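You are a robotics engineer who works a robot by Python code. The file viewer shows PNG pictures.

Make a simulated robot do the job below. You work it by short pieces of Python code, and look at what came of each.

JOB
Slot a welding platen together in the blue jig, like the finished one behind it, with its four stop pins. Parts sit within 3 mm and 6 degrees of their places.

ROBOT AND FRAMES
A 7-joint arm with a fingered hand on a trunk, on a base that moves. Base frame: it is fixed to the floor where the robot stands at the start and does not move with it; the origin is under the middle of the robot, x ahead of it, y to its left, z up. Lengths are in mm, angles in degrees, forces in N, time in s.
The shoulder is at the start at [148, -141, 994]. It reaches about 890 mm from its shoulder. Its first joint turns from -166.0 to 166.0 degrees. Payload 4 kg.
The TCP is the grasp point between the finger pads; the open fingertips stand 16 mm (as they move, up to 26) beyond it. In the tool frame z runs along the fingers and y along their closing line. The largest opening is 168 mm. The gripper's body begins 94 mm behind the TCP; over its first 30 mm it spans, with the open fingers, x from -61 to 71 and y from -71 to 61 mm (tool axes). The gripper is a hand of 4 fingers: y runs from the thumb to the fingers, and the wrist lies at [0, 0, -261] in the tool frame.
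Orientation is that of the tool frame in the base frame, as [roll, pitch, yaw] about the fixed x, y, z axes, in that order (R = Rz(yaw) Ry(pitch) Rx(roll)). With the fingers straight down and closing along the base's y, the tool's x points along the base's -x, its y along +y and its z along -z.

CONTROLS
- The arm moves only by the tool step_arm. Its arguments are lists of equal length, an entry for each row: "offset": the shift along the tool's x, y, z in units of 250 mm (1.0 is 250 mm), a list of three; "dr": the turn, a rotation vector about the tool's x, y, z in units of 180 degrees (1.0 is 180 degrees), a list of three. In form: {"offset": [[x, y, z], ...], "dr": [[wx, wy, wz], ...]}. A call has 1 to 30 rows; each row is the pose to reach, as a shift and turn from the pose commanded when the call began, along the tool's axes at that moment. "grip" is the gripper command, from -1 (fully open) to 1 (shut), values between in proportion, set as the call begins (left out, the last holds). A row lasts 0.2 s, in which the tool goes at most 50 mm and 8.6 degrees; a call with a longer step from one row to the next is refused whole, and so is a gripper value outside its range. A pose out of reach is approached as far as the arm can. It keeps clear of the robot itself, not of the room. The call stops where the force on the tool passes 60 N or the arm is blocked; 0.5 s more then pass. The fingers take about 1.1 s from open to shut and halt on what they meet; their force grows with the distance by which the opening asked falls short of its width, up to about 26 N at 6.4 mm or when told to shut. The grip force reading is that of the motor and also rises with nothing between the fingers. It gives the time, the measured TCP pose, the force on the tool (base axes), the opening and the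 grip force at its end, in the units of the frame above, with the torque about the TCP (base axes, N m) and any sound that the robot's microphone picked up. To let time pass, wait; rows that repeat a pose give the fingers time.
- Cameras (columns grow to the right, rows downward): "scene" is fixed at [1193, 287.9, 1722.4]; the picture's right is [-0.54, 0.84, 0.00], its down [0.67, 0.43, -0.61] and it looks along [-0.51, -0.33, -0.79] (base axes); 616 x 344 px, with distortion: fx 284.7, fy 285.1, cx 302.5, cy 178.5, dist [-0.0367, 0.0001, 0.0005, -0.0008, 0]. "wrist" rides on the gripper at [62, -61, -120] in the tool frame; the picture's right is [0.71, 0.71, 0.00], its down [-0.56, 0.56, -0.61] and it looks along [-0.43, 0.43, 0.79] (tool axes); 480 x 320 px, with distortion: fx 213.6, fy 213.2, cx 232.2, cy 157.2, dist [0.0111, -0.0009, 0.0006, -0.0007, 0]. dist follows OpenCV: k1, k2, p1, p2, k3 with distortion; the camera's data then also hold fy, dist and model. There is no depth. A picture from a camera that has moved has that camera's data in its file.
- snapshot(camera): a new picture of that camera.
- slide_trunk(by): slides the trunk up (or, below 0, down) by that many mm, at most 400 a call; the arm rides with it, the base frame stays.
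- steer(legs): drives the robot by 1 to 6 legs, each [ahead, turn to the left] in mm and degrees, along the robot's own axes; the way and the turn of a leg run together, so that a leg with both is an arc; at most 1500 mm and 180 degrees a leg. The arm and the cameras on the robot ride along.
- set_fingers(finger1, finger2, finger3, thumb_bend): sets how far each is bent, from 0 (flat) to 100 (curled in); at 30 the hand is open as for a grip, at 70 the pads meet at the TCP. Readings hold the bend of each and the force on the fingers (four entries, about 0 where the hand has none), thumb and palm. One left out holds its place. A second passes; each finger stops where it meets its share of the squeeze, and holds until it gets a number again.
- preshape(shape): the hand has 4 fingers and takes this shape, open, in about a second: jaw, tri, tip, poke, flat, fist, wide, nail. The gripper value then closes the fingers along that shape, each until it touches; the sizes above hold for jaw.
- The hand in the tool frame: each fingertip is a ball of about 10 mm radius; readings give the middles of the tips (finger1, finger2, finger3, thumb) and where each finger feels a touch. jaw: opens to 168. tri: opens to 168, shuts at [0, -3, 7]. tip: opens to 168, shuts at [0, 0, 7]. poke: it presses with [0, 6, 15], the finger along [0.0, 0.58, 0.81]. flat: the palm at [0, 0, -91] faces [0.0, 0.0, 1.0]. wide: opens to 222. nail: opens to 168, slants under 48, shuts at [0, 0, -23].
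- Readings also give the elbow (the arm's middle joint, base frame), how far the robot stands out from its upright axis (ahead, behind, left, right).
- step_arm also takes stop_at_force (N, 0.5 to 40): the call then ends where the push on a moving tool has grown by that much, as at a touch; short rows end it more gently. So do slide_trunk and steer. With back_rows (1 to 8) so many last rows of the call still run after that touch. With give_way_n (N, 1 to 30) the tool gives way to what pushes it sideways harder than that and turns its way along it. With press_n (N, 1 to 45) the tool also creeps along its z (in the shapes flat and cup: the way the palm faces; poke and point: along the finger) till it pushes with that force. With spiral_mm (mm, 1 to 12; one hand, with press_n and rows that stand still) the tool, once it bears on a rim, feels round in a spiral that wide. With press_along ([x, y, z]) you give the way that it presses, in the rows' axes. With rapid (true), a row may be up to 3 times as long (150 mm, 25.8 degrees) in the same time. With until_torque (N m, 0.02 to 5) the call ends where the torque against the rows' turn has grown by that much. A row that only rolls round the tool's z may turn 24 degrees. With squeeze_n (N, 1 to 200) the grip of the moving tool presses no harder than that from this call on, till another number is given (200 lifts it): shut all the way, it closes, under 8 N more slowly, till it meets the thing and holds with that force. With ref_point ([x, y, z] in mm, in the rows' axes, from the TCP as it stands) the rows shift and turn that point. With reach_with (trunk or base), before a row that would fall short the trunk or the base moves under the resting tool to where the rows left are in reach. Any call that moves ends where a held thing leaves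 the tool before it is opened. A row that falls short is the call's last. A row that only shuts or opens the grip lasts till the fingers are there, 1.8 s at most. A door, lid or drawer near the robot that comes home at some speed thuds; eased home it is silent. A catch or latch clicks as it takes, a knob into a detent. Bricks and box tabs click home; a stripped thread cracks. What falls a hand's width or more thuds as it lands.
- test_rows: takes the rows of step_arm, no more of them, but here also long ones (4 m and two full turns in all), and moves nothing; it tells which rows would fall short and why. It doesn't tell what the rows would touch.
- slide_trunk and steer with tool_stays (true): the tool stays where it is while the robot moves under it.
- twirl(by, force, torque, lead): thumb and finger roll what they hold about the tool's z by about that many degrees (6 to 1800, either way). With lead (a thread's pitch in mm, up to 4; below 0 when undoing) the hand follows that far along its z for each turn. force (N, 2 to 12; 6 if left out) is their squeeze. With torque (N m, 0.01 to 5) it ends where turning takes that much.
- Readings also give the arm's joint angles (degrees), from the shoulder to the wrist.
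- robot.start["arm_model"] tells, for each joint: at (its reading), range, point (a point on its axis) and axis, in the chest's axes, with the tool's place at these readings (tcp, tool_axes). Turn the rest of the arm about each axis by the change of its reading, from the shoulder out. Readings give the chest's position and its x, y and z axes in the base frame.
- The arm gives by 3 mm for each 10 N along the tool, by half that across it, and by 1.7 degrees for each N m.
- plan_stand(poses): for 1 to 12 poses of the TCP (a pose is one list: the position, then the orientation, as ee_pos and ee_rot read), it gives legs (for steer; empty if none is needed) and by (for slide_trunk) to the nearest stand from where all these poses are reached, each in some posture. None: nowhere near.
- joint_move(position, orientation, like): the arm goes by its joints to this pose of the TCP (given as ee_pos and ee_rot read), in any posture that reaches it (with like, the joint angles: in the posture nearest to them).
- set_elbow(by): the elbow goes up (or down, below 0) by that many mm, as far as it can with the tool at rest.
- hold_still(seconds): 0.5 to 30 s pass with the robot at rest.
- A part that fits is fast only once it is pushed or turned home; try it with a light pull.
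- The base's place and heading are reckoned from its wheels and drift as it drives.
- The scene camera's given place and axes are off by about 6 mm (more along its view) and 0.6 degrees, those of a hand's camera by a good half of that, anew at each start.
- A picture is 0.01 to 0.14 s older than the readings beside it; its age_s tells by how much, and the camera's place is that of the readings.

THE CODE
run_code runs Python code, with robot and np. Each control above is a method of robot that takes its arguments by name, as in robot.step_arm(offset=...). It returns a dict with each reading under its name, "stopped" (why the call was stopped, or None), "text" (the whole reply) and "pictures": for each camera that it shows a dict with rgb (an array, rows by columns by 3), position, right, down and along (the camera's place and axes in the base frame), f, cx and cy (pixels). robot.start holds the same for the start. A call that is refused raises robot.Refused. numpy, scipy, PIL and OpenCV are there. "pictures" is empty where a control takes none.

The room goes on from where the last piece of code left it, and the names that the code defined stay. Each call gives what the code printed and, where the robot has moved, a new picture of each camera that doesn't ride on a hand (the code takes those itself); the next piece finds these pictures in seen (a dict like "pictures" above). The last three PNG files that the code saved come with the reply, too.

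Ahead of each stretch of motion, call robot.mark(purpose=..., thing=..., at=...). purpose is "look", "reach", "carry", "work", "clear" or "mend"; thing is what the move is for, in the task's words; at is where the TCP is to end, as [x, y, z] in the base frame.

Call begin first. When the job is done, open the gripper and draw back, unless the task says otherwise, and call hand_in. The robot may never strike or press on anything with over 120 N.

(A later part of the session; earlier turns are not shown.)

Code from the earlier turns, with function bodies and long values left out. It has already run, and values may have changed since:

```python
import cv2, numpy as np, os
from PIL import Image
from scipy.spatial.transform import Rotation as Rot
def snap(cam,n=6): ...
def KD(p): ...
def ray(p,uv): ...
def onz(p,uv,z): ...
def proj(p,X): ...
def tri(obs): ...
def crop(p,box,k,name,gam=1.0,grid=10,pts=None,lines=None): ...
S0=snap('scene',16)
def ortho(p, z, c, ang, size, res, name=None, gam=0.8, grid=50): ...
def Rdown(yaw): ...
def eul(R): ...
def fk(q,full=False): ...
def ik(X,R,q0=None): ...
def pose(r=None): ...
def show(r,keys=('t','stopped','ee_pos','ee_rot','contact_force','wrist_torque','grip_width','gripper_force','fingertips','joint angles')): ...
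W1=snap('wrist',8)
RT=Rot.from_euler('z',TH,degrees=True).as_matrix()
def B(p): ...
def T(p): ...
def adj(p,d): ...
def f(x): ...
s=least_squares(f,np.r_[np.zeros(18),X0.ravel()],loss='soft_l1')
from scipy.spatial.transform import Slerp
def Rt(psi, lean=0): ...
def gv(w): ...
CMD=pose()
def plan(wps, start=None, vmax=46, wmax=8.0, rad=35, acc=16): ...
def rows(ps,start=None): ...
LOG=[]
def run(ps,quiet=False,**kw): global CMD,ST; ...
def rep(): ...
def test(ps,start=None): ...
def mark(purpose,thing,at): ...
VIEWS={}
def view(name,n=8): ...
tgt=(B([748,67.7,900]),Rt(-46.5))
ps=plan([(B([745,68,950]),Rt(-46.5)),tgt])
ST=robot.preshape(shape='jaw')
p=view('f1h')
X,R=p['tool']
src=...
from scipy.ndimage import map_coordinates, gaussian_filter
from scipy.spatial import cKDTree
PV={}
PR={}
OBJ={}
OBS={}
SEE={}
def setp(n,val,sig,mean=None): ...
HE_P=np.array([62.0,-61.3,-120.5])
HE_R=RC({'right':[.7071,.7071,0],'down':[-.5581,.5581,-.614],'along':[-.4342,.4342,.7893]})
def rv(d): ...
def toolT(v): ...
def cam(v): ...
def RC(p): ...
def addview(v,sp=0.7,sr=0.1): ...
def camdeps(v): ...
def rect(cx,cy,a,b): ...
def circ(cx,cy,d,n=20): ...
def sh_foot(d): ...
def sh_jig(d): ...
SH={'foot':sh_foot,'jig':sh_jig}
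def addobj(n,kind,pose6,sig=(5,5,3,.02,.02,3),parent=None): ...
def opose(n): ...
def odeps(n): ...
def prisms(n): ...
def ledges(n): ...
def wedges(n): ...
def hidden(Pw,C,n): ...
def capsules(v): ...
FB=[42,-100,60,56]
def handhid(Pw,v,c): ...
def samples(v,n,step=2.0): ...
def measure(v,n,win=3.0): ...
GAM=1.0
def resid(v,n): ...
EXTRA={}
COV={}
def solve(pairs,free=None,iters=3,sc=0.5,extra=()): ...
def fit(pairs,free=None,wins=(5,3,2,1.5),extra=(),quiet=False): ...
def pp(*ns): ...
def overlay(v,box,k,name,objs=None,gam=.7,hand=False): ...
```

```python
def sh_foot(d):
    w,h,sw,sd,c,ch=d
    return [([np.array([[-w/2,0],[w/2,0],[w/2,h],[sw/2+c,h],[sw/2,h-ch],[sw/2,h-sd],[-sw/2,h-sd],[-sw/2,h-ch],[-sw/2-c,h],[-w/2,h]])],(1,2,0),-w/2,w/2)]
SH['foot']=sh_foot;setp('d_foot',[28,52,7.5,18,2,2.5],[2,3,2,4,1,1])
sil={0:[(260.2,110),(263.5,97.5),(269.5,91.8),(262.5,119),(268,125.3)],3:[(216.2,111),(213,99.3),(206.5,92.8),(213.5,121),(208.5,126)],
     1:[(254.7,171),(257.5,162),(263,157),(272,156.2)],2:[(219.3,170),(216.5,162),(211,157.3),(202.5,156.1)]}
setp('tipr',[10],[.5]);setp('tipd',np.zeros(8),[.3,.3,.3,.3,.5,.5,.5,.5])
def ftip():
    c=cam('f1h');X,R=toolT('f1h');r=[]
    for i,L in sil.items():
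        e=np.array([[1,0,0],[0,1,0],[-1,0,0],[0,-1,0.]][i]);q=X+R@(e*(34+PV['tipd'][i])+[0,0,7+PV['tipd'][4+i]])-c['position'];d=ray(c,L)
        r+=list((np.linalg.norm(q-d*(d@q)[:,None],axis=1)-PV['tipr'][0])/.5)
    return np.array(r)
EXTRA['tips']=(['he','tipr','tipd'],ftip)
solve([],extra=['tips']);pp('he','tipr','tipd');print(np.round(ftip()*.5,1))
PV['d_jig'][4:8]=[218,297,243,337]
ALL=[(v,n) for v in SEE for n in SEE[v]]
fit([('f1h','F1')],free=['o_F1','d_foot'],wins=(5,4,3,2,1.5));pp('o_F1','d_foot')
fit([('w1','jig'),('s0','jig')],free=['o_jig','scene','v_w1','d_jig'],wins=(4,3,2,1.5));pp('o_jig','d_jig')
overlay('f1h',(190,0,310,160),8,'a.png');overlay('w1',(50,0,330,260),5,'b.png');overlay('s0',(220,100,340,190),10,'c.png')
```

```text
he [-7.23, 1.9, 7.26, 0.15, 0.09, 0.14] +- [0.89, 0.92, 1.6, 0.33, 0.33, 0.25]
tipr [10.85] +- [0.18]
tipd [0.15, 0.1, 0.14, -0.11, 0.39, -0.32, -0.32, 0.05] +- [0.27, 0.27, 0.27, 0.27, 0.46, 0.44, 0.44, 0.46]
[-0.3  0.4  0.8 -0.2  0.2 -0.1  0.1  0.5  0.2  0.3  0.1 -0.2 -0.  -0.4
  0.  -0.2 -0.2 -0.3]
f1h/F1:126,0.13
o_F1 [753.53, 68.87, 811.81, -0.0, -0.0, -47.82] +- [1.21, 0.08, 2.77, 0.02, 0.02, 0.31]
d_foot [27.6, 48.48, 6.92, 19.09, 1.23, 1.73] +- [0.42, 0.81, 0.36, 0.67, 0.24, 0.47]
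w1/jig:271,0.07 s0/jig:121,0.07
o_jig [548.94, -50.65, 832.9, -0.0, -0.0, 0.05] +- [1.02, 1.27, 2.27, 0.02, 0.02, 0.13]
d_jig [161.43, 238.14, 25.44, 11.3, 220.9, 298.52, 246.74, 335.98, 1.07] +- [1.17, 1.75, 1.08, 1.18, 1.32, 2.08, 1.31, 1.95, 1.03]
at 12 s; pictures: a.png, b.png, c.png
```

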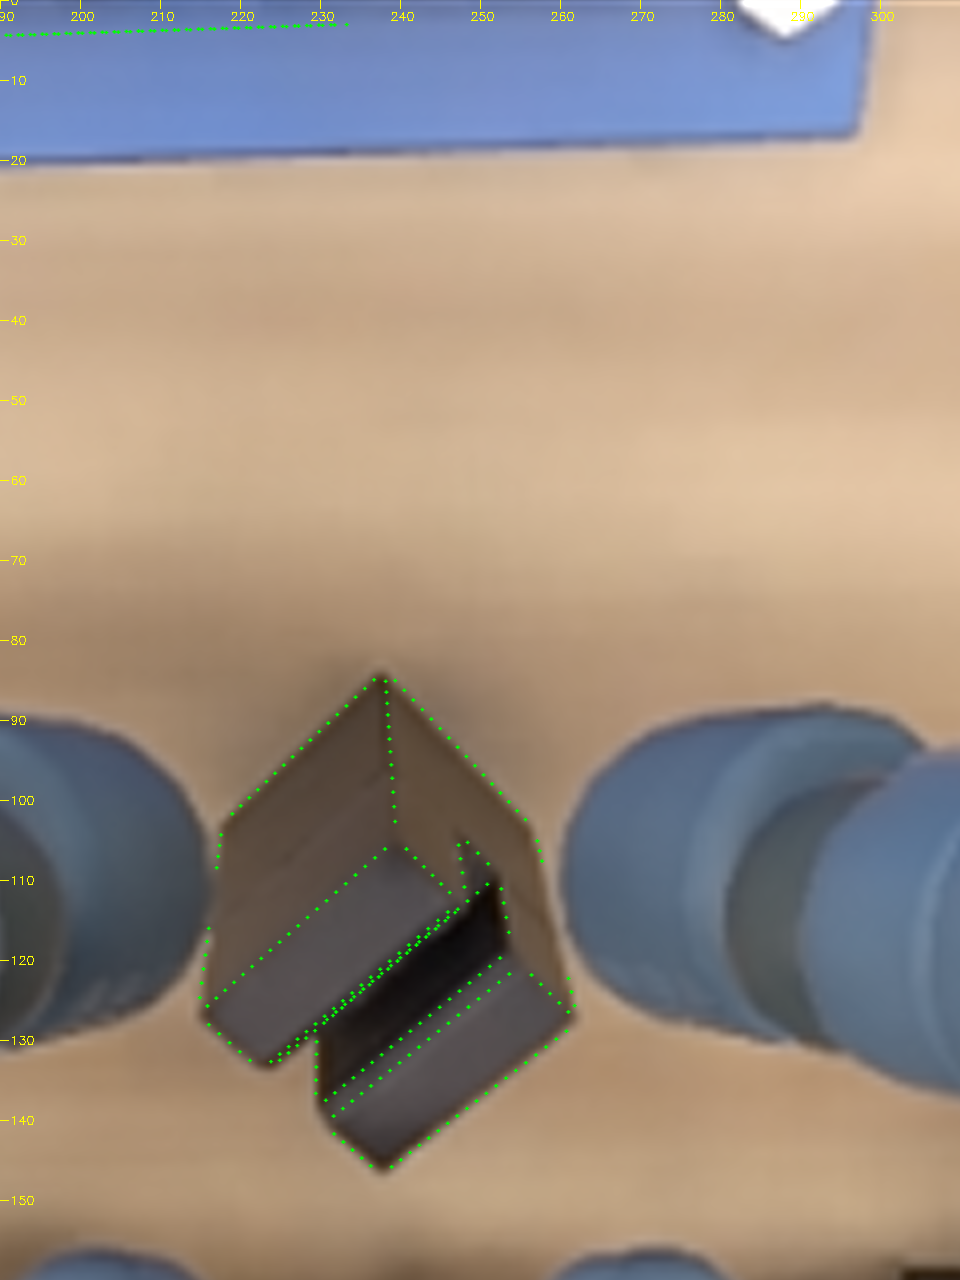

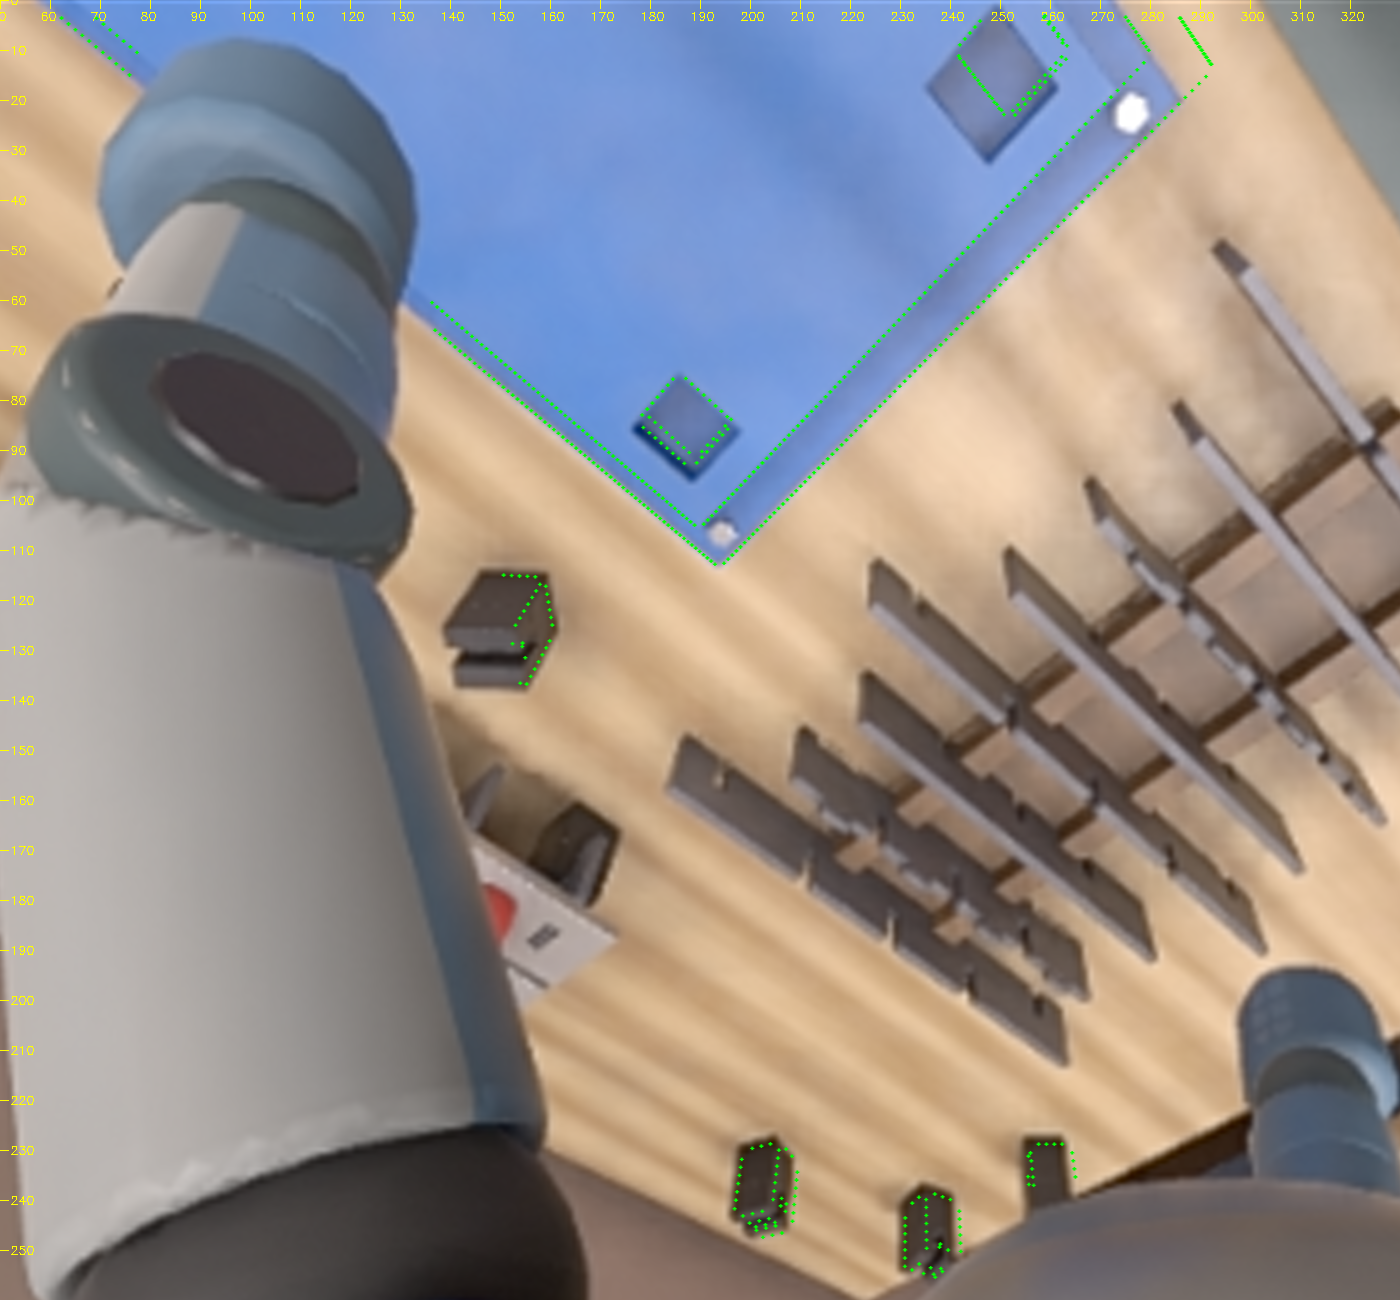

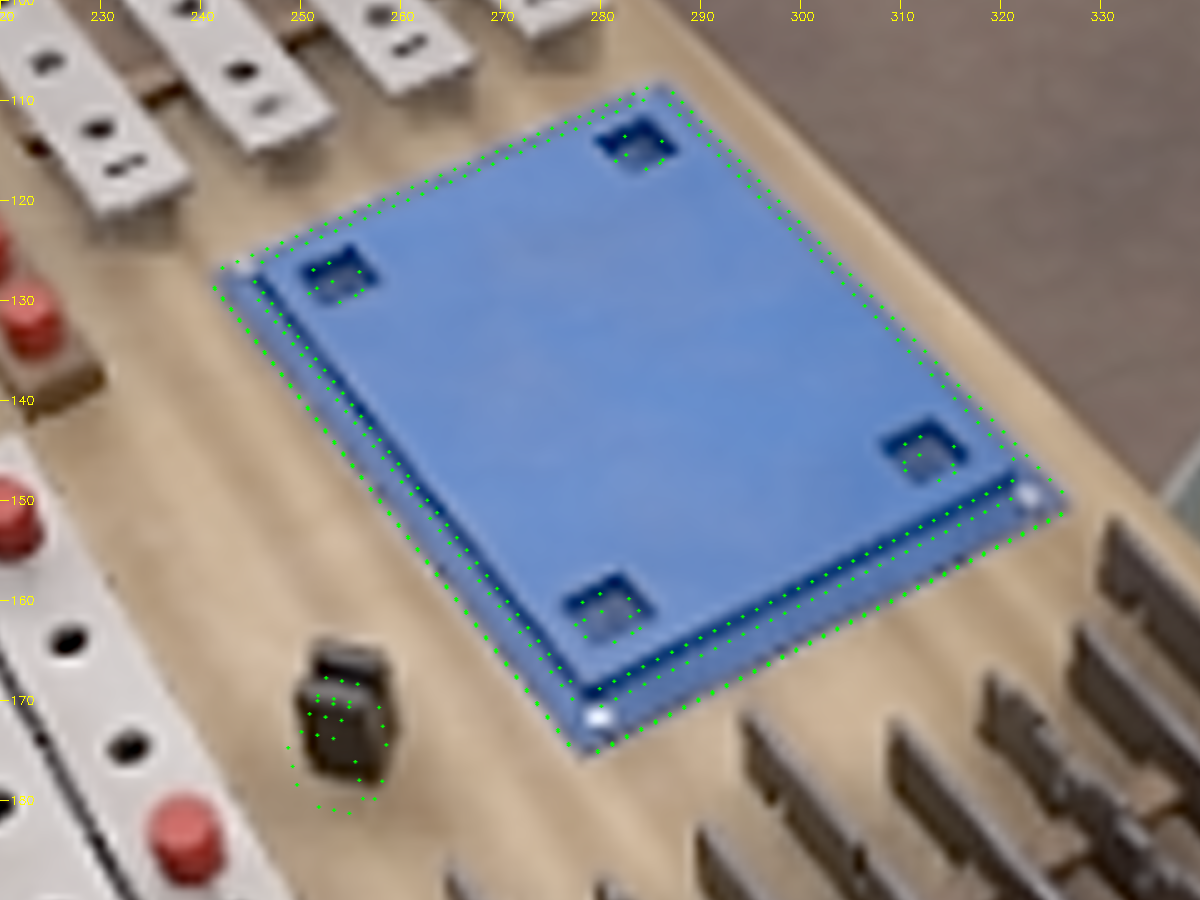

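```python
def ftip():
    c=cam('f1h');X,R=toolT('f1h')
    q=proj(c,X+np.array([[34,0,7],[0,34,7],[-34,0,7],[0,-34,7.]])@R.T)
    return np.r_[((q[0,0]+q[3,0])/2-238.2)/.6,((q[1,0]+q[2,0])/2-237.0)/.6,(q[0,1]-q[3,1]+.7)/.7,(q[1,1]-q[2,1])/.7,((q[0,1]+q[3,1])/2-109.5)/2.5,((q[1,1]+q[2,1])/2-170)/2.5]
EXTRA['tips']=(['he'],ftip)
def addpts(name,v,n,L,sg=.4):
    def f():
        X,R=opose(n);d=PV['d_'+OBJ[n]['kind']];c=cam(v)
        return np.concatenate([(proj(c,X+R@np.array(g(d) if callable(g) else g,float))[0]-uv)/sg for g,uv in L])
    EXTRA[name]=(list(dict.fromkeys(camdeps(v)+odeps(n)+['d_'+OBJ[n]['kind']])),f)
pk=lambda a,b,x=0,y=0:(lambda d:[a*d[0]/2+x*d[2]/2,b*d[1]/2+y*d[2]/2,0])
bc=lambda a,b:(lambda d:[a*d[6]/2,b*d[7]/2,-d[3]])
fc=lambda a,b,t:(lambda d:[a*d[0]/2,b*d[0]/2,t*d[1]])
addpts('p1','w1','jig',[(pk(-1,1,1,-1),(234.7,17.3)),(pk(-1,1,-1,-1),(249.2,.5)),(pk(-1,1,-1,1),(261.7,17.3)),(pk(-1,1,1,1),(247.8,33.2)),(pk(1,1),(186.9,85.6)),(bc(-1,1),(286.6,20)),(bc(1,1),(193.7,113.2)),(lambda d:[-d[4]/2,d[5]/2,0],(273.3,18.2))])
addpts('p2','s0','jig',[(pk(-1,1),(312.5,145.1)),(pk(1,1),(280.8,160.7)),(pk(1,-1),(254,127.3)),(pk(-1,-1),(283.8,114.2)),(bc(-1,1),(327,150.3)),(bc(1,1),(278.5,175.8)),(bc(1,-1),(241.2,127.5))])
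addpts('p3','f1h','jig',[(bc(1,1),(297.2,17.3))])
addpts('p4','f1h','F1',[(fc(-1,-1,0),(237.7,83.8)),(fc(1,1,1),(238,146.7)),(fc(1,-1,1),(214.8,126.7)),(fc(-1,1,1),(262.1,127))])
addpts('p5','w1','F1',[(fc(1,-1,0),(146.1,114.1)),(fc(-1,-1,0),(159.5,114.5)),(fc(1,-1,1),(138.5,125.3)),(fc(-1,1,1),(155,138))])
addpts('p6','s0','F1',[(fc(0,0,1),(254.3,167.6))])
def ontable(*ns): return ['o_jig','d_jig']+['o_'+n for n in ns],(lambda:np.array([(PV['o_'+n][2]-(PV['o_jig'][2]-PV['d_jig'][3]-PV['d_jig'][8]))/.1 for n in ns]))
EXTRA['tab']=ontable('F1','F2','F3','F4')
for n in PV:PV[n]=PR[n][0].copy()
PV['d_jig'][4:8]=[218,297,243,337]
for n in('jig','F1','F2','F3','F4'):PR['o_'+n][1][:3]=15
solve([],extra=['tips','tab','p1','p2','p3','p4','p5','p6'],iters=6)
pp('he','scene','v_w1','v_f1h','o_jig','d_jig','o_F1','d_foot')
for e in['tips','p1','p2','p3','p4','p5','p6']:print(e,np.round(EXTRA[e][1](),1))
for n in('F2','F3','F4'):fit([('s0',n)],free=['o_'+n],wins=(2,2,1.5),extra=['tab'])
fit(ALL,wins=(2,1.5,1.5),extra=['tips','tab']);pp('he','scene','v_w1','v_f1h','o_jig','d_jig','o_F1','d_foot','o_F2','o_F3','o_F4')
overlay('f1h',(190,0,310,160),8,'a.png');overlay('w1',(50,0,330,260),5,'b.png');overlay('s0',(220,100,340,330),6,'c.png')
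```

```text
he [-4.79, -1.99, 0.27, -0.02, 0.2, -0.07] +- [0.98, 1.39, 2.11, 0.24, 0.19, 0.22]
scene [2.4, 4.59, 1.43, 0.82, -0.5, -0.19] +- [4.35, 4.25, 4.4, 0.24, 0.27, 0.25]
v_w1 [0.21, 0.22, -0.3, 0.03, 0.01, 0.0] +- [0.66, 0.67, 0.67, 0.1, 0.1, 0.1]
v_f1h [-0.28, -0.32, 0.31, -0.01, 0.02, 0.02] +- [0.66, 0.67, 0.67, 0.1, 0.1, 0.1]
o_jig [555.47, -48.61, 823.76, -0.0, 0.0, 0.0] +- [1.41, 1.35, 3.12, 0.02, 0.02, 0.26]
d_jig [159.2, 237.0, 31.04, 14.35, 215.85, 295.14, 246.7, 335.67, 0.1] +- [0.89, 1.82, 0.44, 1.4, 1.54, 2.33, 1.09, 2.08, 1.48]
o_F1 [753.22, 68.7, 809.32, 0.0, -0.0, -46.82] +- [1.73, 0.79, 3.09, 0.02, 0.02, 0.59]
d_foot [28.72, 50.42, 7.5, 18.0, 2.0, 2.5] +- [0.42, 1.05, 2.0, 4.0, 1.0, 1.0]
tips [-0.   0.1  1.  -0.1  0.8 -0.8]
p1 [ 0.  -0.2 -0.2  0.   0.3  0.9 -0.7 -0.4 -0.2  0.5  0.2 -0.1 -1.   0.8
 -0.  -0. ]
p2 [ 0.4 -0.1  0.4  0.4 -0.2  0.4  0.2  0.5  1.1 -0.1 -0.8 -0.4 -0.7 -0.6]
p3 [-0.  -0.8]
p4 [-0.1  0.1 -0.2 -0.5  0.2  0.6 -0.1  0.5]
p5 [ 0.6 -0.8  0.4 -0.4 -0.4 -0.2  1.2 -0.2]
p6 [-0.3  0.2]
s0/F2:15,0.11
s0/F3:14,0.25
s0/F4:16,0.14
s0/jig:201,0.09 s0/F1:12,0.12 s0/F2:15,0.06 s0/F3:14,0.26 s0/F4:17,0.10 w1/jig:447,0.05 w1/F2:16,0.10 w1/F3:8,0.20 w1/F4:16,0.08 f1h/jig:318,0.09 f1h/F1:119,0.08
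he [-4.38, -2.66, -0.85, -0.09, 0.26, -0.03] +- [0.83, 1.06, 1.98, 0.13, 0.13, 0.19]
scene [1.57, 1.98, -3.08, 0.75, -0.24, -0.11] +- [3.6, 3.5, 3.57, 0.18, 0.19, 0.18]
v_w1 [0.3, 0.15, 0.27, 0.02, -0.01, 0.01] +- [0.62, 0.65, 0.66, 0.09, 0.09, 0.08]
v_f1h [-0.35, -0.18, -0.21, 0.02, 0.03, 0.01] +- [0.62, 0.64, 0.66, 0.09, 0.1, 0.08]
o_jig [554.89, -49.15, 827.16, -0.0, 0.0, 0.18] +- [1.16, 1.02, 2.56, 0.02, 0.02, 0.19]
d_jig [158.47, 237.62, 31.04, 15.69, 214.23, 295.75, 245.72, 336.37, 0.01] +- [0.6, 1.4, 0.22, 0.57, 0.8, 1.52, 0.83, 1.58, 0.42]
o_F1 [751.64, 68.92, 811.47, -0.0, -0.0, -47.69] +- [1.42, 0.71, 2.57, 0.02, 0.02, 0.37]
d_foot [28.63, 50.63, 7.06, 19.75, 1.25, 1.85] +- [0.21, 0.69, 0.36, 0.68, 0.25, 0.48]
o_F2 [994.2, 422.38, 811.47, 0.0, -0.0, -22.45] +- [2.43, 1.82, 2.57, 0.02, 0.02, 1.5]
o_F3 [851.99, 545.46, 811.46, -0.0, 0.0, -42.11] +- [2.44, 2.03, 2.57, 0.02, 0.02, 1.77]
o_F4 [956.06, 540.46, 811.47, 0.0, 0.0, 14.0] +- [2.63, 2.07, 2.57, 0.02, 0.02, 1.69]
at 12 s; pictures: a.png, b.png, c.png
```

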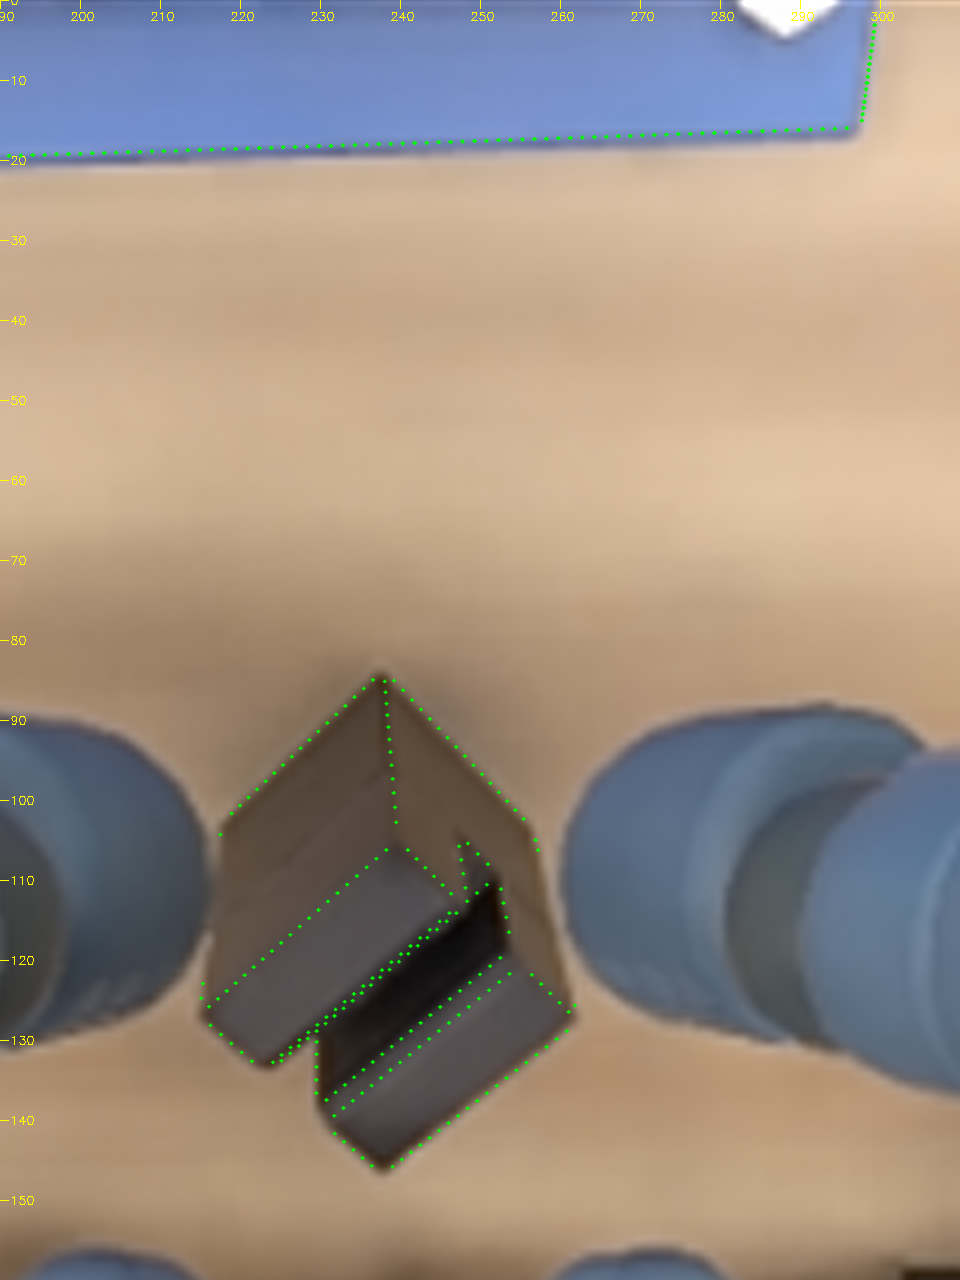

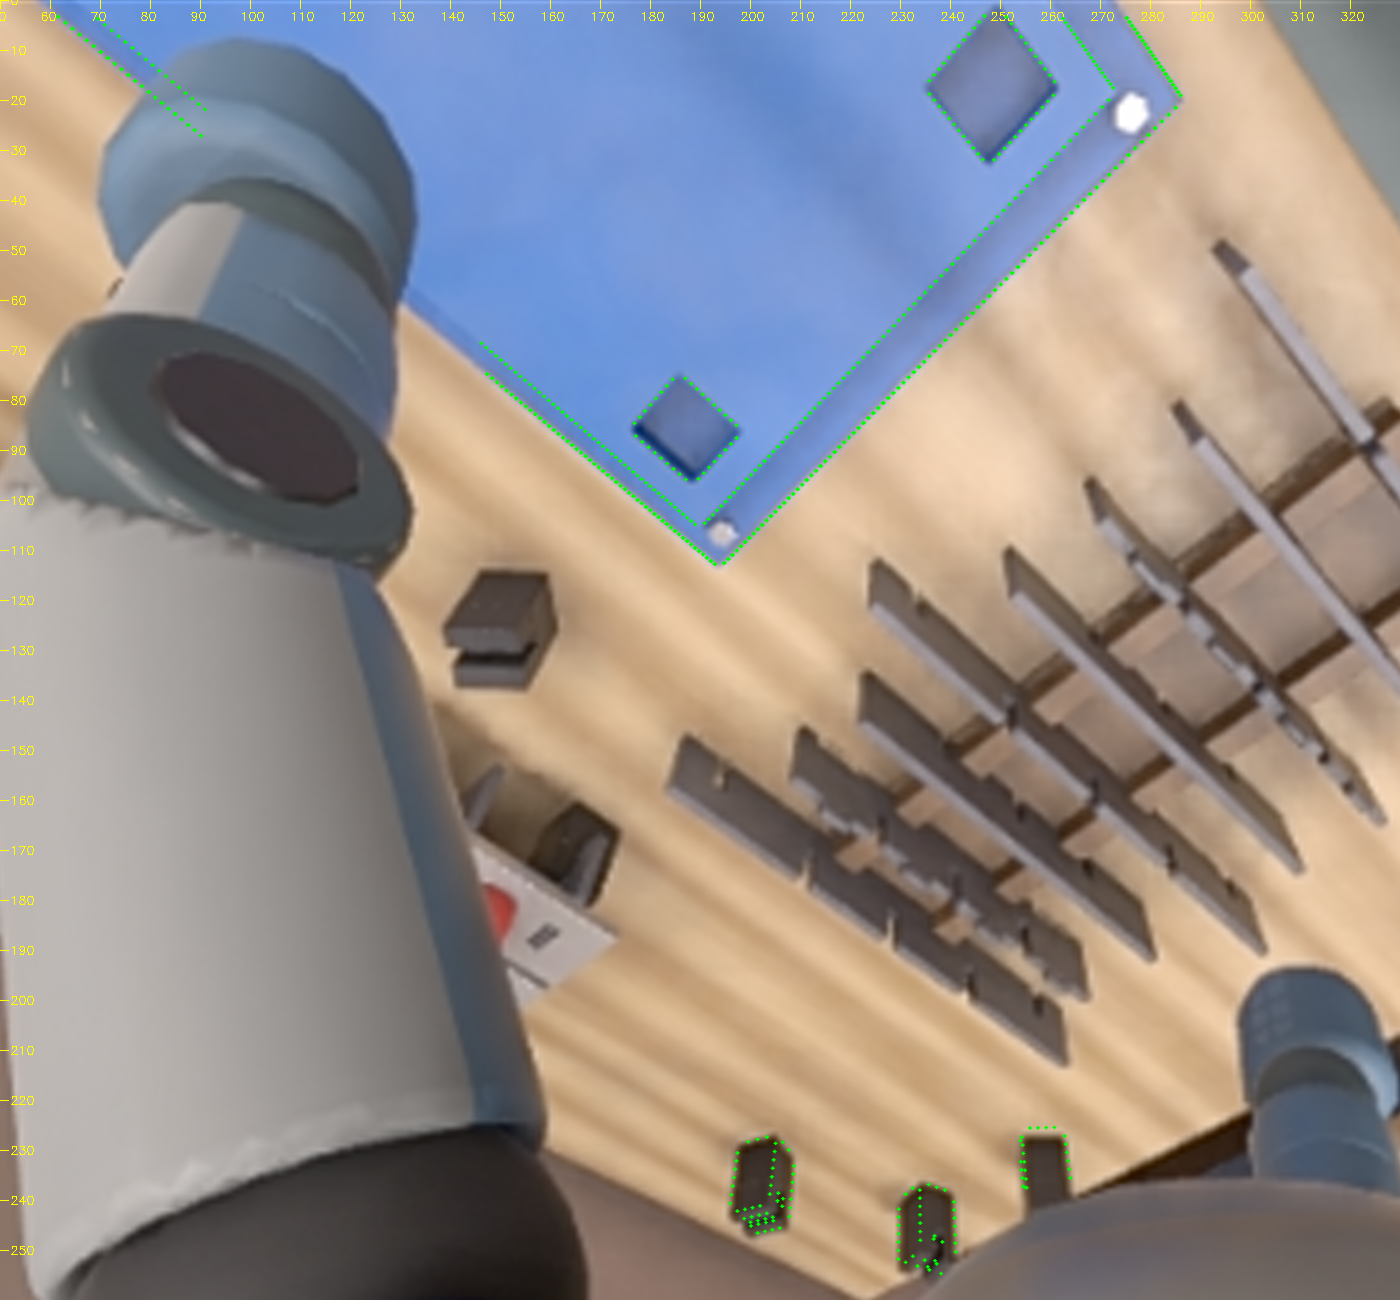

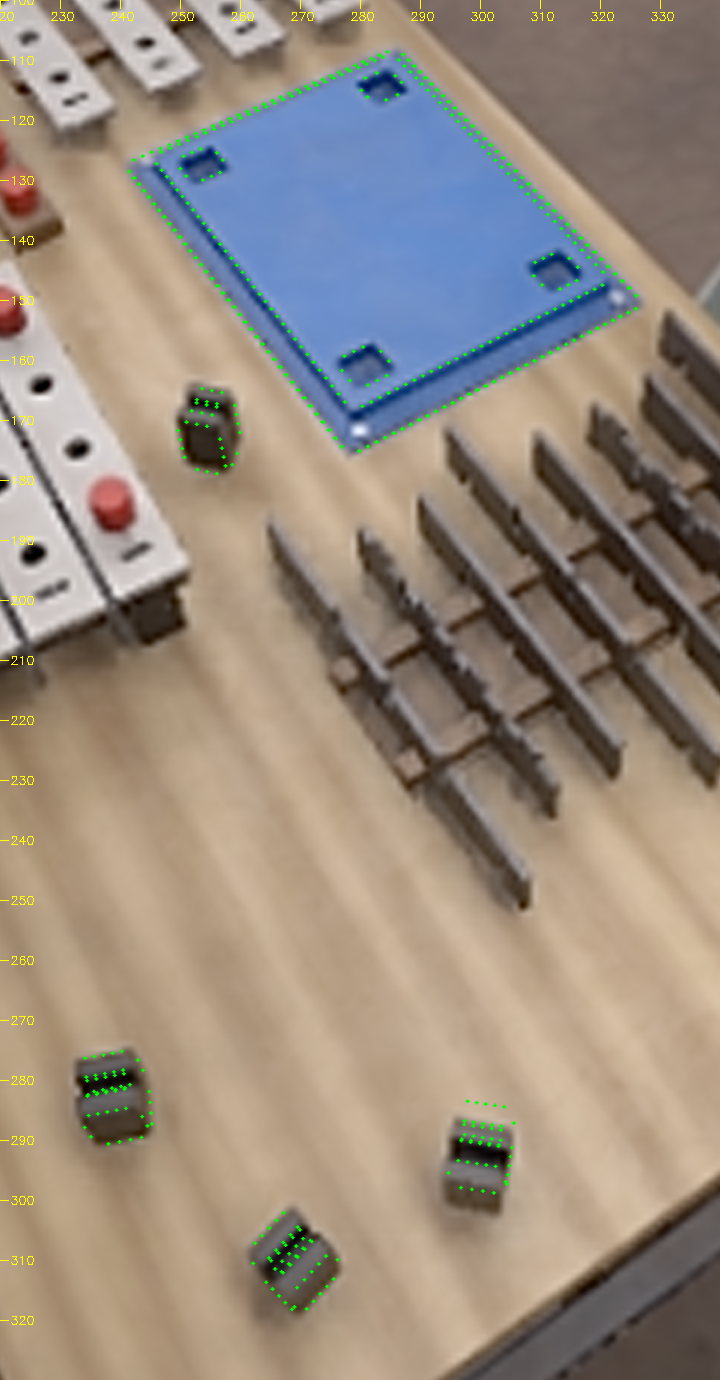

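```python
def RtT(psi,lean=0): return RT.T@Rt(psi,lean)
BIAS=[np.zeros(3),np.eye(3)]
def setbias(v):
    X,R=toolT(v);c=VIEWS[v]['cmd'];BIAS[0]=X-T(c[0]);BIAS[1]=R@(RT.T@c[1]).T
    print('bias',np.round(BIAS[0],2),np.round(Rot.from_matrix(BIAS[1]).as_rotvec(degrees=True),2))
def C(X,R): return (B(np.array(X,float)-BIAS[0]),RT@BIAS[1].T@R)   # wanted true pose (table) -> command
def still(n=1): return [CMD]*n
def look(name,see,occ=()):
    view(name);addview(name);SEE[name]=list(see);VIEWS[name]['occ']=list(occ)
setbias('f1h')
PV['o_F3'][:2]=[858.5,553]
f=PV['o_F1'];R=RtT(f[5]);g=C([f[0],f[1],856],R)
mark('reach','foot',g[0])
run(plan([C([f[0],f[1],885],R),g],rad=10))
look('f1g',['F1','jig'])
run(still(),grip=1);print(ST['fingertips'])
look('f1c',[])
fit([('f1g','F1')],free=['v_f1g'],wins=(4,3,2));pp('v_f1g')
overlay('f1g',(0,0,480,320),3,'a.png');overlay('f1c',(160,60,320,220),7,'b.png',objs=['F1'])
```

```text
bias [-1.52 -0.43  0.37] [0.11 0.32 0.1 ]
t 13.2 stop: None | TCP [752.2  69.4 854.7] cmd [753.2  69.4 855.6] dR [0.11 0.32 0.09] F [ 0.   0.  -0.6] M [ 0.01 -0.02 -0.05] w 49.4 gf 0.1 ff [0.1, 0.0, 0.1, 0.0, 0.0, 0.1] q [39.0, -16.0, 36.0, 92.0, 0.0, 52.0, -64.0]
   ["joints allow a turn about the tool's z of: [250.0, -110.0]"]
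t 14.7 stop: None | TCP [752.5  69.7 854.7] cmd [753.2  69.4 855.6] dR [0.03 0.25 0.19] F [ 1.  -0.5  0.2] M [ 0.   -0.05  0.03] w 24.1 gf 18.6 ff [14.8, 15.6, 16.7, 0.0, 15.4, 0.1] q [39.0, -16.0, 36.0, 92.0, 0.0, 52.0, -64.0]
   ['mean force: [0.15, -0.18, -0.06]', 'touch: [[12.6, -2.5, 7.8], [-0.5, 17.0, 6.9], [-16.1, -2.5, 6.5], [0.1, -13.4, 5.8]]', "joints allow a turn about the tool's z of: [250.0, -110.0]"]
[[20.3, 0.4, 6.8], [1.1, 22.7, 6.8], [-22.5, -0.1, 5.8], [-0.3, -19.9, 6.0]]
f1g/F1:174,0.15
v_f1g [-0.69, -0.18, 0.62, 0.02, 0.05, 0.01] +- [0.17, 0.04, 0.24, 0.09, 0.09, 0.09]
at 15 s; pictures: scene, a.png, b.png
```

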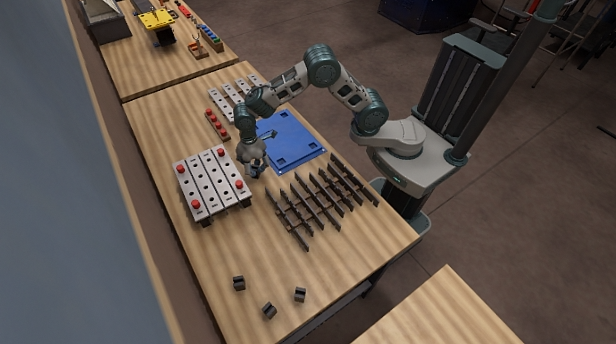

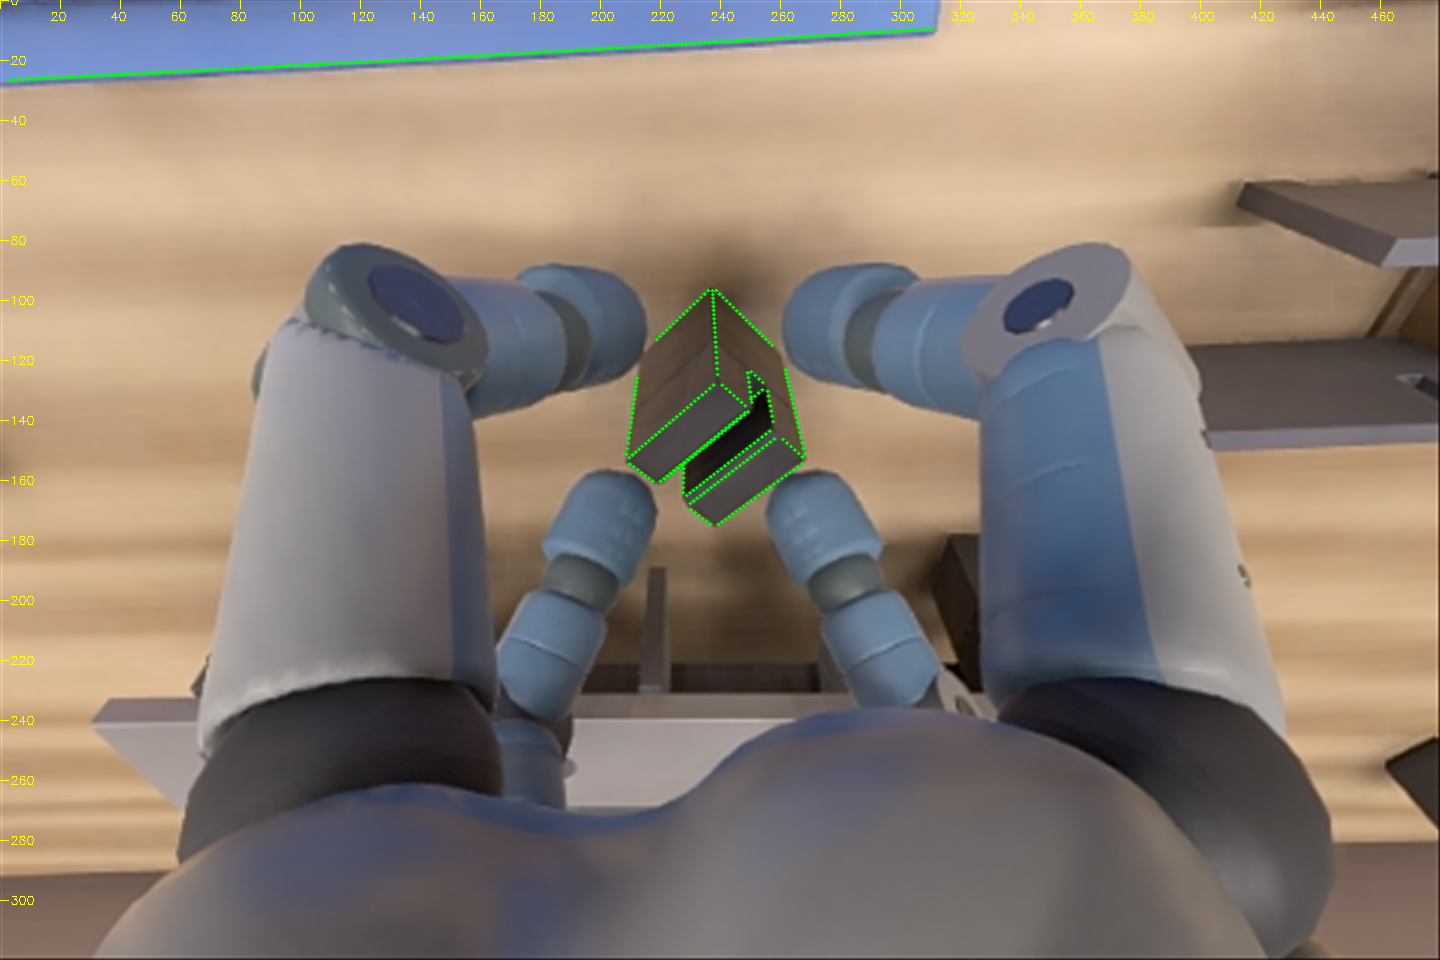

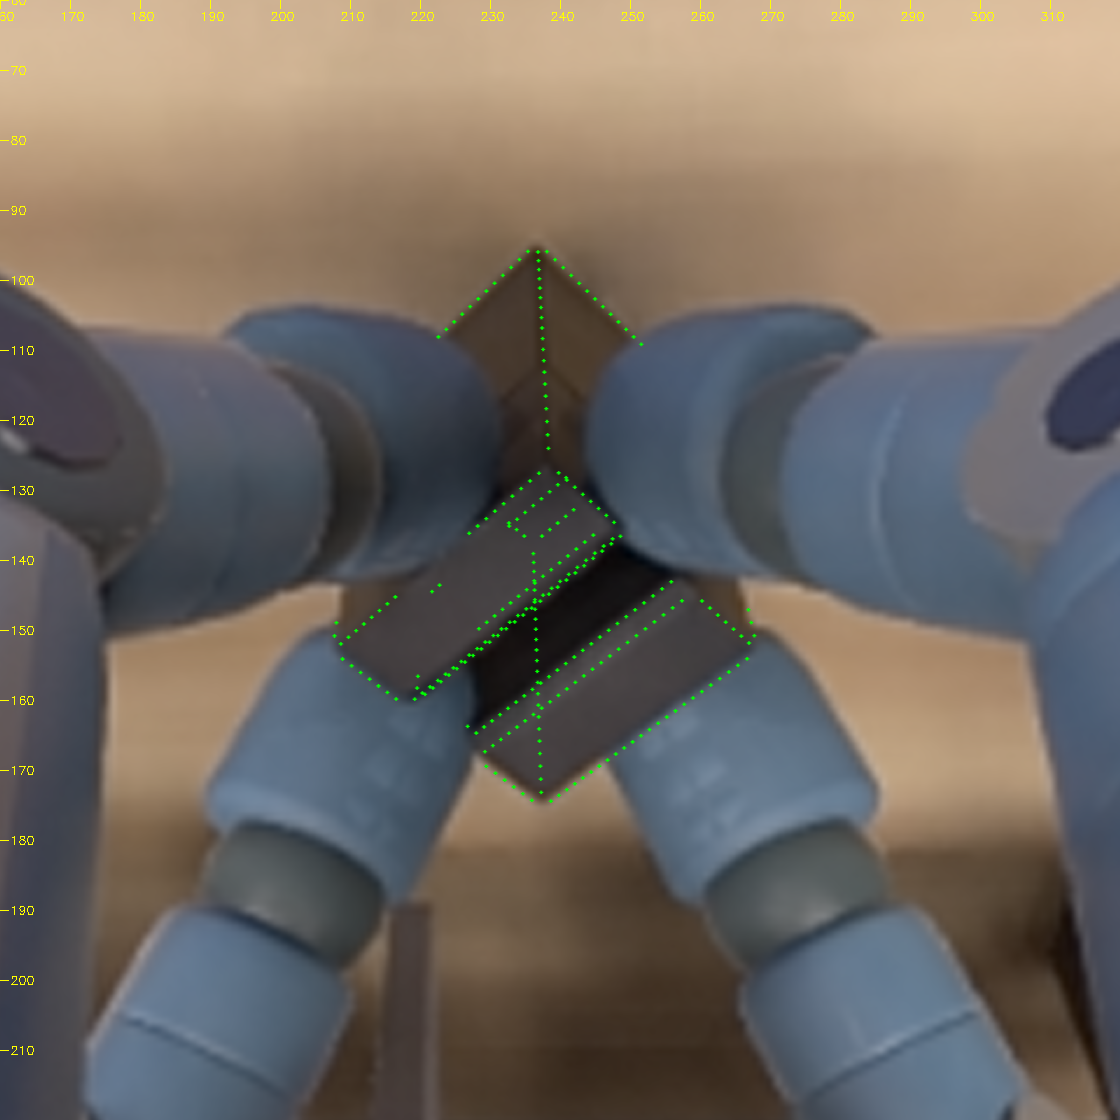

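```python
def intool(v,n):
    X,R=toolT(v);Xo,Ro=opose(n);return R.T@(Xo-X),R.T@Ro
def centred(name,v,n,xy,sg=.5):
    EXTRA[name]=(['v_'+v]+odeps(n),lambda:np.array([(intool(v,n)[0][i]-a)/sg for i,a in enumerate(xy) if a is not None]))
centred('c1','f1g','F1',(-1.1,1.4))
PR['d_foot'][0][0]=28;PR['d_foot'][1][0]=.5
ALL=[(v,n) for v in SEE for n in SEE[v]];EX=['tips','tab','c1']
fit([('s0','F3')],free=['o_F3'],wins=(2,1.5),extra=['tab'])
fit(ALL,wins=(2,1.5),extra=EX);pp('he','v_f1g','o_jig','d_jig','o_F1','d_foot','o_F3')
setbias('f1g');G=intool('f1g','F1');print(G)
def pocket(a,b):
    X,R=opose('jig');d=PV['d_jig'];return X+R@[a*d[0]/2,b*d[1]/2,0],R
def toolfor(Xo,Ro,G): R=Ro@G[1].T;return Xo-R@G[0],R
def up(c,dz): return (c[0]+[0,0,dz],c[1])
Xp,Rp=pocket(1,-1);h=C(*toolfor(Xp+[0,0,10],Rp,G))
ps=plan([up(CMD,50),up(h,25),h],rad=25);print(len(ps));test(ps)
mark('carry','foot',up(h,-22)[0])
run(ps)
def held(name,v,kind,G,sig=(2,2,2,2,2,2)):
    addobj(name,kind,np.r_[G[0],Rot.from_matrix(G[1]).as_euler('xyz',degrees=True)],sig,parent='view:'+v)
look('f1p',['jig','F1h']);held('F1h','f1p','foot',G)
overlay('f1p',(0,0,480,320),3,'a.png')
```

```text
s0/F3:13,0.13
s0/jig:186,0.07 s0/F1:12,0.16 s0/F2:15,0.06 s0/F3:13,0.10 s0/F4:17,0.10 w1/jig:448,0.05 w1/F1:4,0.41 w1/F2:16,0.11 w1/F3:8,0.14 w1/F4:16,0.13 f1h/jig:318,0.10 f1h/F1:93,0.10 f1g/F1:211,0.13 f1g/jig:304,0.07
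he [-5.07, -2.08, -0.21, -0.1, 0.31, 0.02] +- [0.51, 0.6, 1.76, 0.11, 0.11, 0.17]
v_f1g [-0.64, -0.01, 0.51, 0.02, 0.04, -0.01] +- [0.47, 0.47, 0.51, 0.09, 0.1, 0.07]
o_jig [555.67, -48.24, 824.83, -0.0, 0.0, 0.13] +- [0.79, 0.88, 2.0, 0.02, 0.02, 0.17]
d_jig [158.98, 236.98, 31.13, 15.87, 214.98, 295.17, 246.65, 335.96, -0.01] +- [0.51, 1.34, 0.21, 0.55, 0.67, 1.46, 0.65, 1.48, 0.4]
o_F1 [753.46, 69.02, 808.99, 0.0, -0.0, -47.76] +- [0.65, 0.52, 1.97, 0.02, 0.02, 0.26]
d_foot [28.86, 51.03, 6.99, 19.8, 0.92, 1.6] +- [0.16, 0.46, 0.15, 0.36, 0.14, 0.21]
o_F3 [860.28, 554.59, 808.96, 0.0, -0.0, -44.64] +- [1.8, 1.65, 1.98, 0.02, 0.02, 1.63]
bias [-1.25 -0.59 -0.14] [0.11 0.35 0.08]
(array([-0.87631852,  1.33453631, 46.4921856 ]), array([[-9.99999518e-01, -8.61254785e-04,  4.70711187e-04],
       [-8.61394932e-04,  9.99999585e-01, -2.97613157e-04],
       [-4.70454670e-04, -2.98018482e-04, -9.99999845e-01]]))
10
test: every row is in reach
fingertips at the last pose, as now bent (base frame): [[497.0, -399.0, 876.0], [524.0, -386.0, 876.0], [536.0, -417.0, 877.0], [507.0, -426.0, 877.0]]
t 17.2 stop: None | TCP [ 634.2 -167.5  880.7] cmd [ 635.8 -167.3  881.5] dR [ 0.03  0.22 -0.09] F [-0.4 -0.2 -2.6] M [-0.04 -0.01  0.02] w 24.4 gf 26.1 ff [22.6, 23.3, 117.0, 0.1, 26.7, 0.0] q [60.0, -12.0, 45.0, 71.0, 0.0, 64.0, -138.0]
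   ['touch: [[11.9, -2.6, 5.4], [-0.3, 15.7, 6.6], [-16.9, 0.2, 5.4], [0.4, -13.8, 6.2]]', "joints allow a turn about the tool's z of: [320.0, -40.0]"]
at 17 s; pictures: scene, a.png
```

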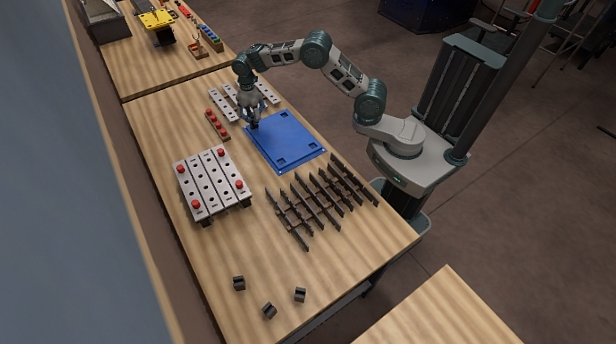

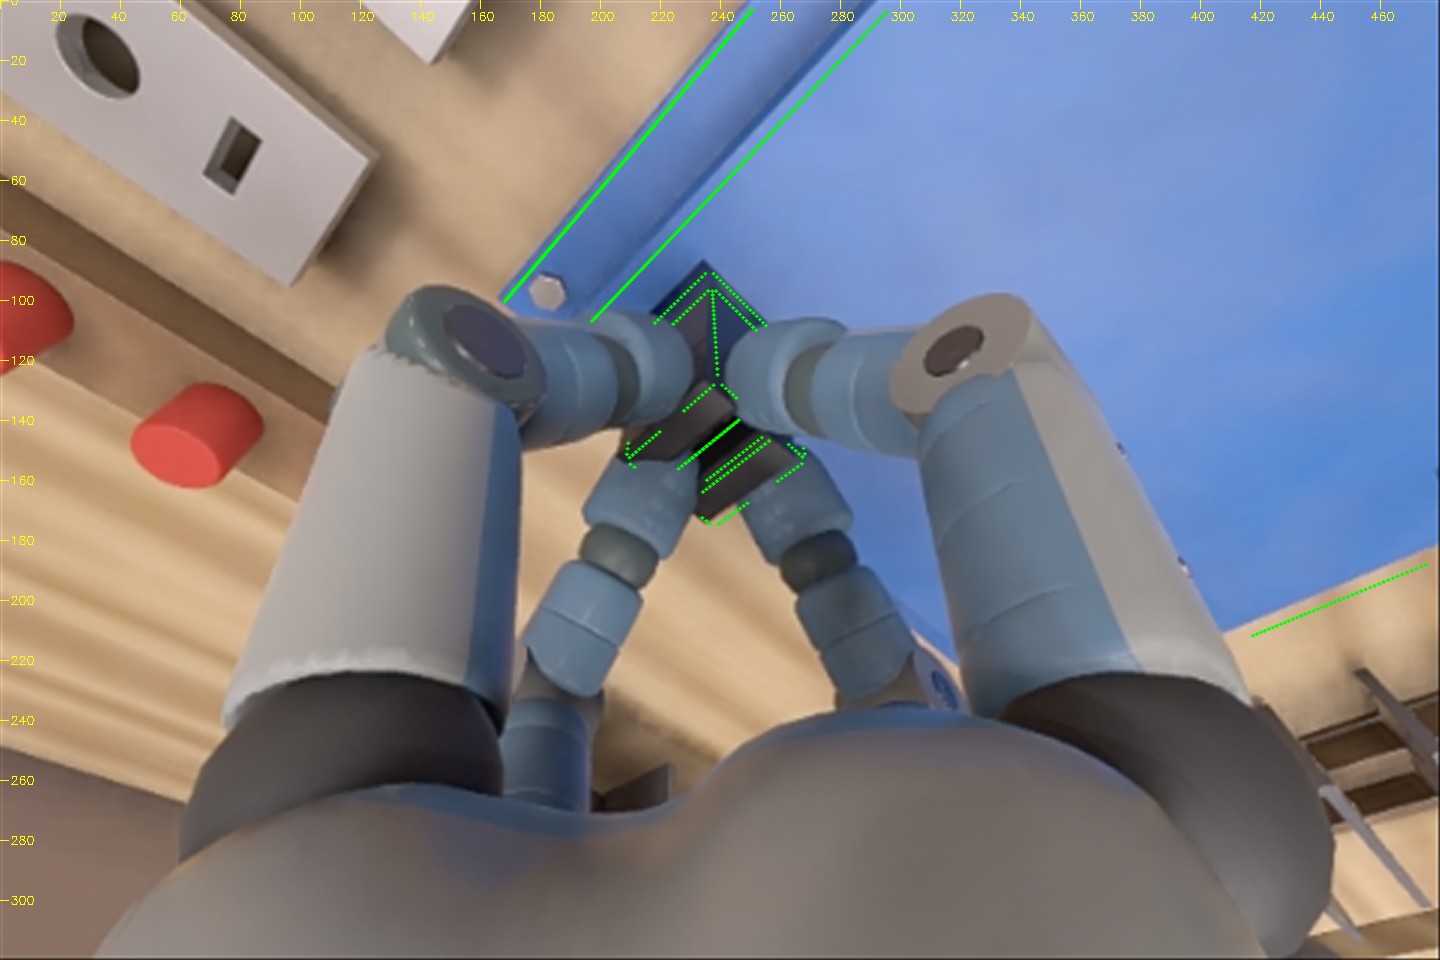

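```python
print(ST['fingertips'])
run(still(2),grip=1,squeeze_n=9);print(ST['fingertips'])
look('f1q',['jig','F1h']);held('F1h','f1q','foot',G);SEE['f1p']=['jig'];VIEWS['f1p']['occ']=['F1h']
crop(cam('f1q'),(180,70,300,190),10,'a.png',gam=.55)
crop(cam('f1p'),(180,70,300,190),10,'b.png',gam=.55)
```

```text
[[17.8, 0.0, 6.0], [0.6, 22.0, 6.3], [-16.4, 0.6, 4.6], [-0.3, -19.9, 6.0]]
t 18.1 stop: None | TCP [ 634.3 -167.5  881. ] cmd [ 635.8 -167.3  881.5] dR [-0.07  0.12 -0.19] F [-0.5  0.7 -2.7] M [-0.02  0.01  0.02] w 25.1 gf 10.1 ff [10.1, 10.4, 110.2, 0.0, 12.2, 0.1] q [60.0, -12.0, 44.0, 71.0, 0.0, 64.0, -138.0]
   ['mean force: [0.22, -0.19, -3.33]', 'touch: [[12.5, -2.1, 5.4], [0.5, 15.6, 5.5], [-18.3, 1.1, 5.1], [-0.6, -14.2, 5.7]]', "joints allow a turn about the tool's z of: [320.0, -40.0]"]
[[17.8, 0.0, 6.0], [0.6, 22.0, 6.3], [-16.4, 0.6, 4.6], [-0.5, -20.6, 6.7]]
at 18 s; pictures: scene, a.png, b.png
```

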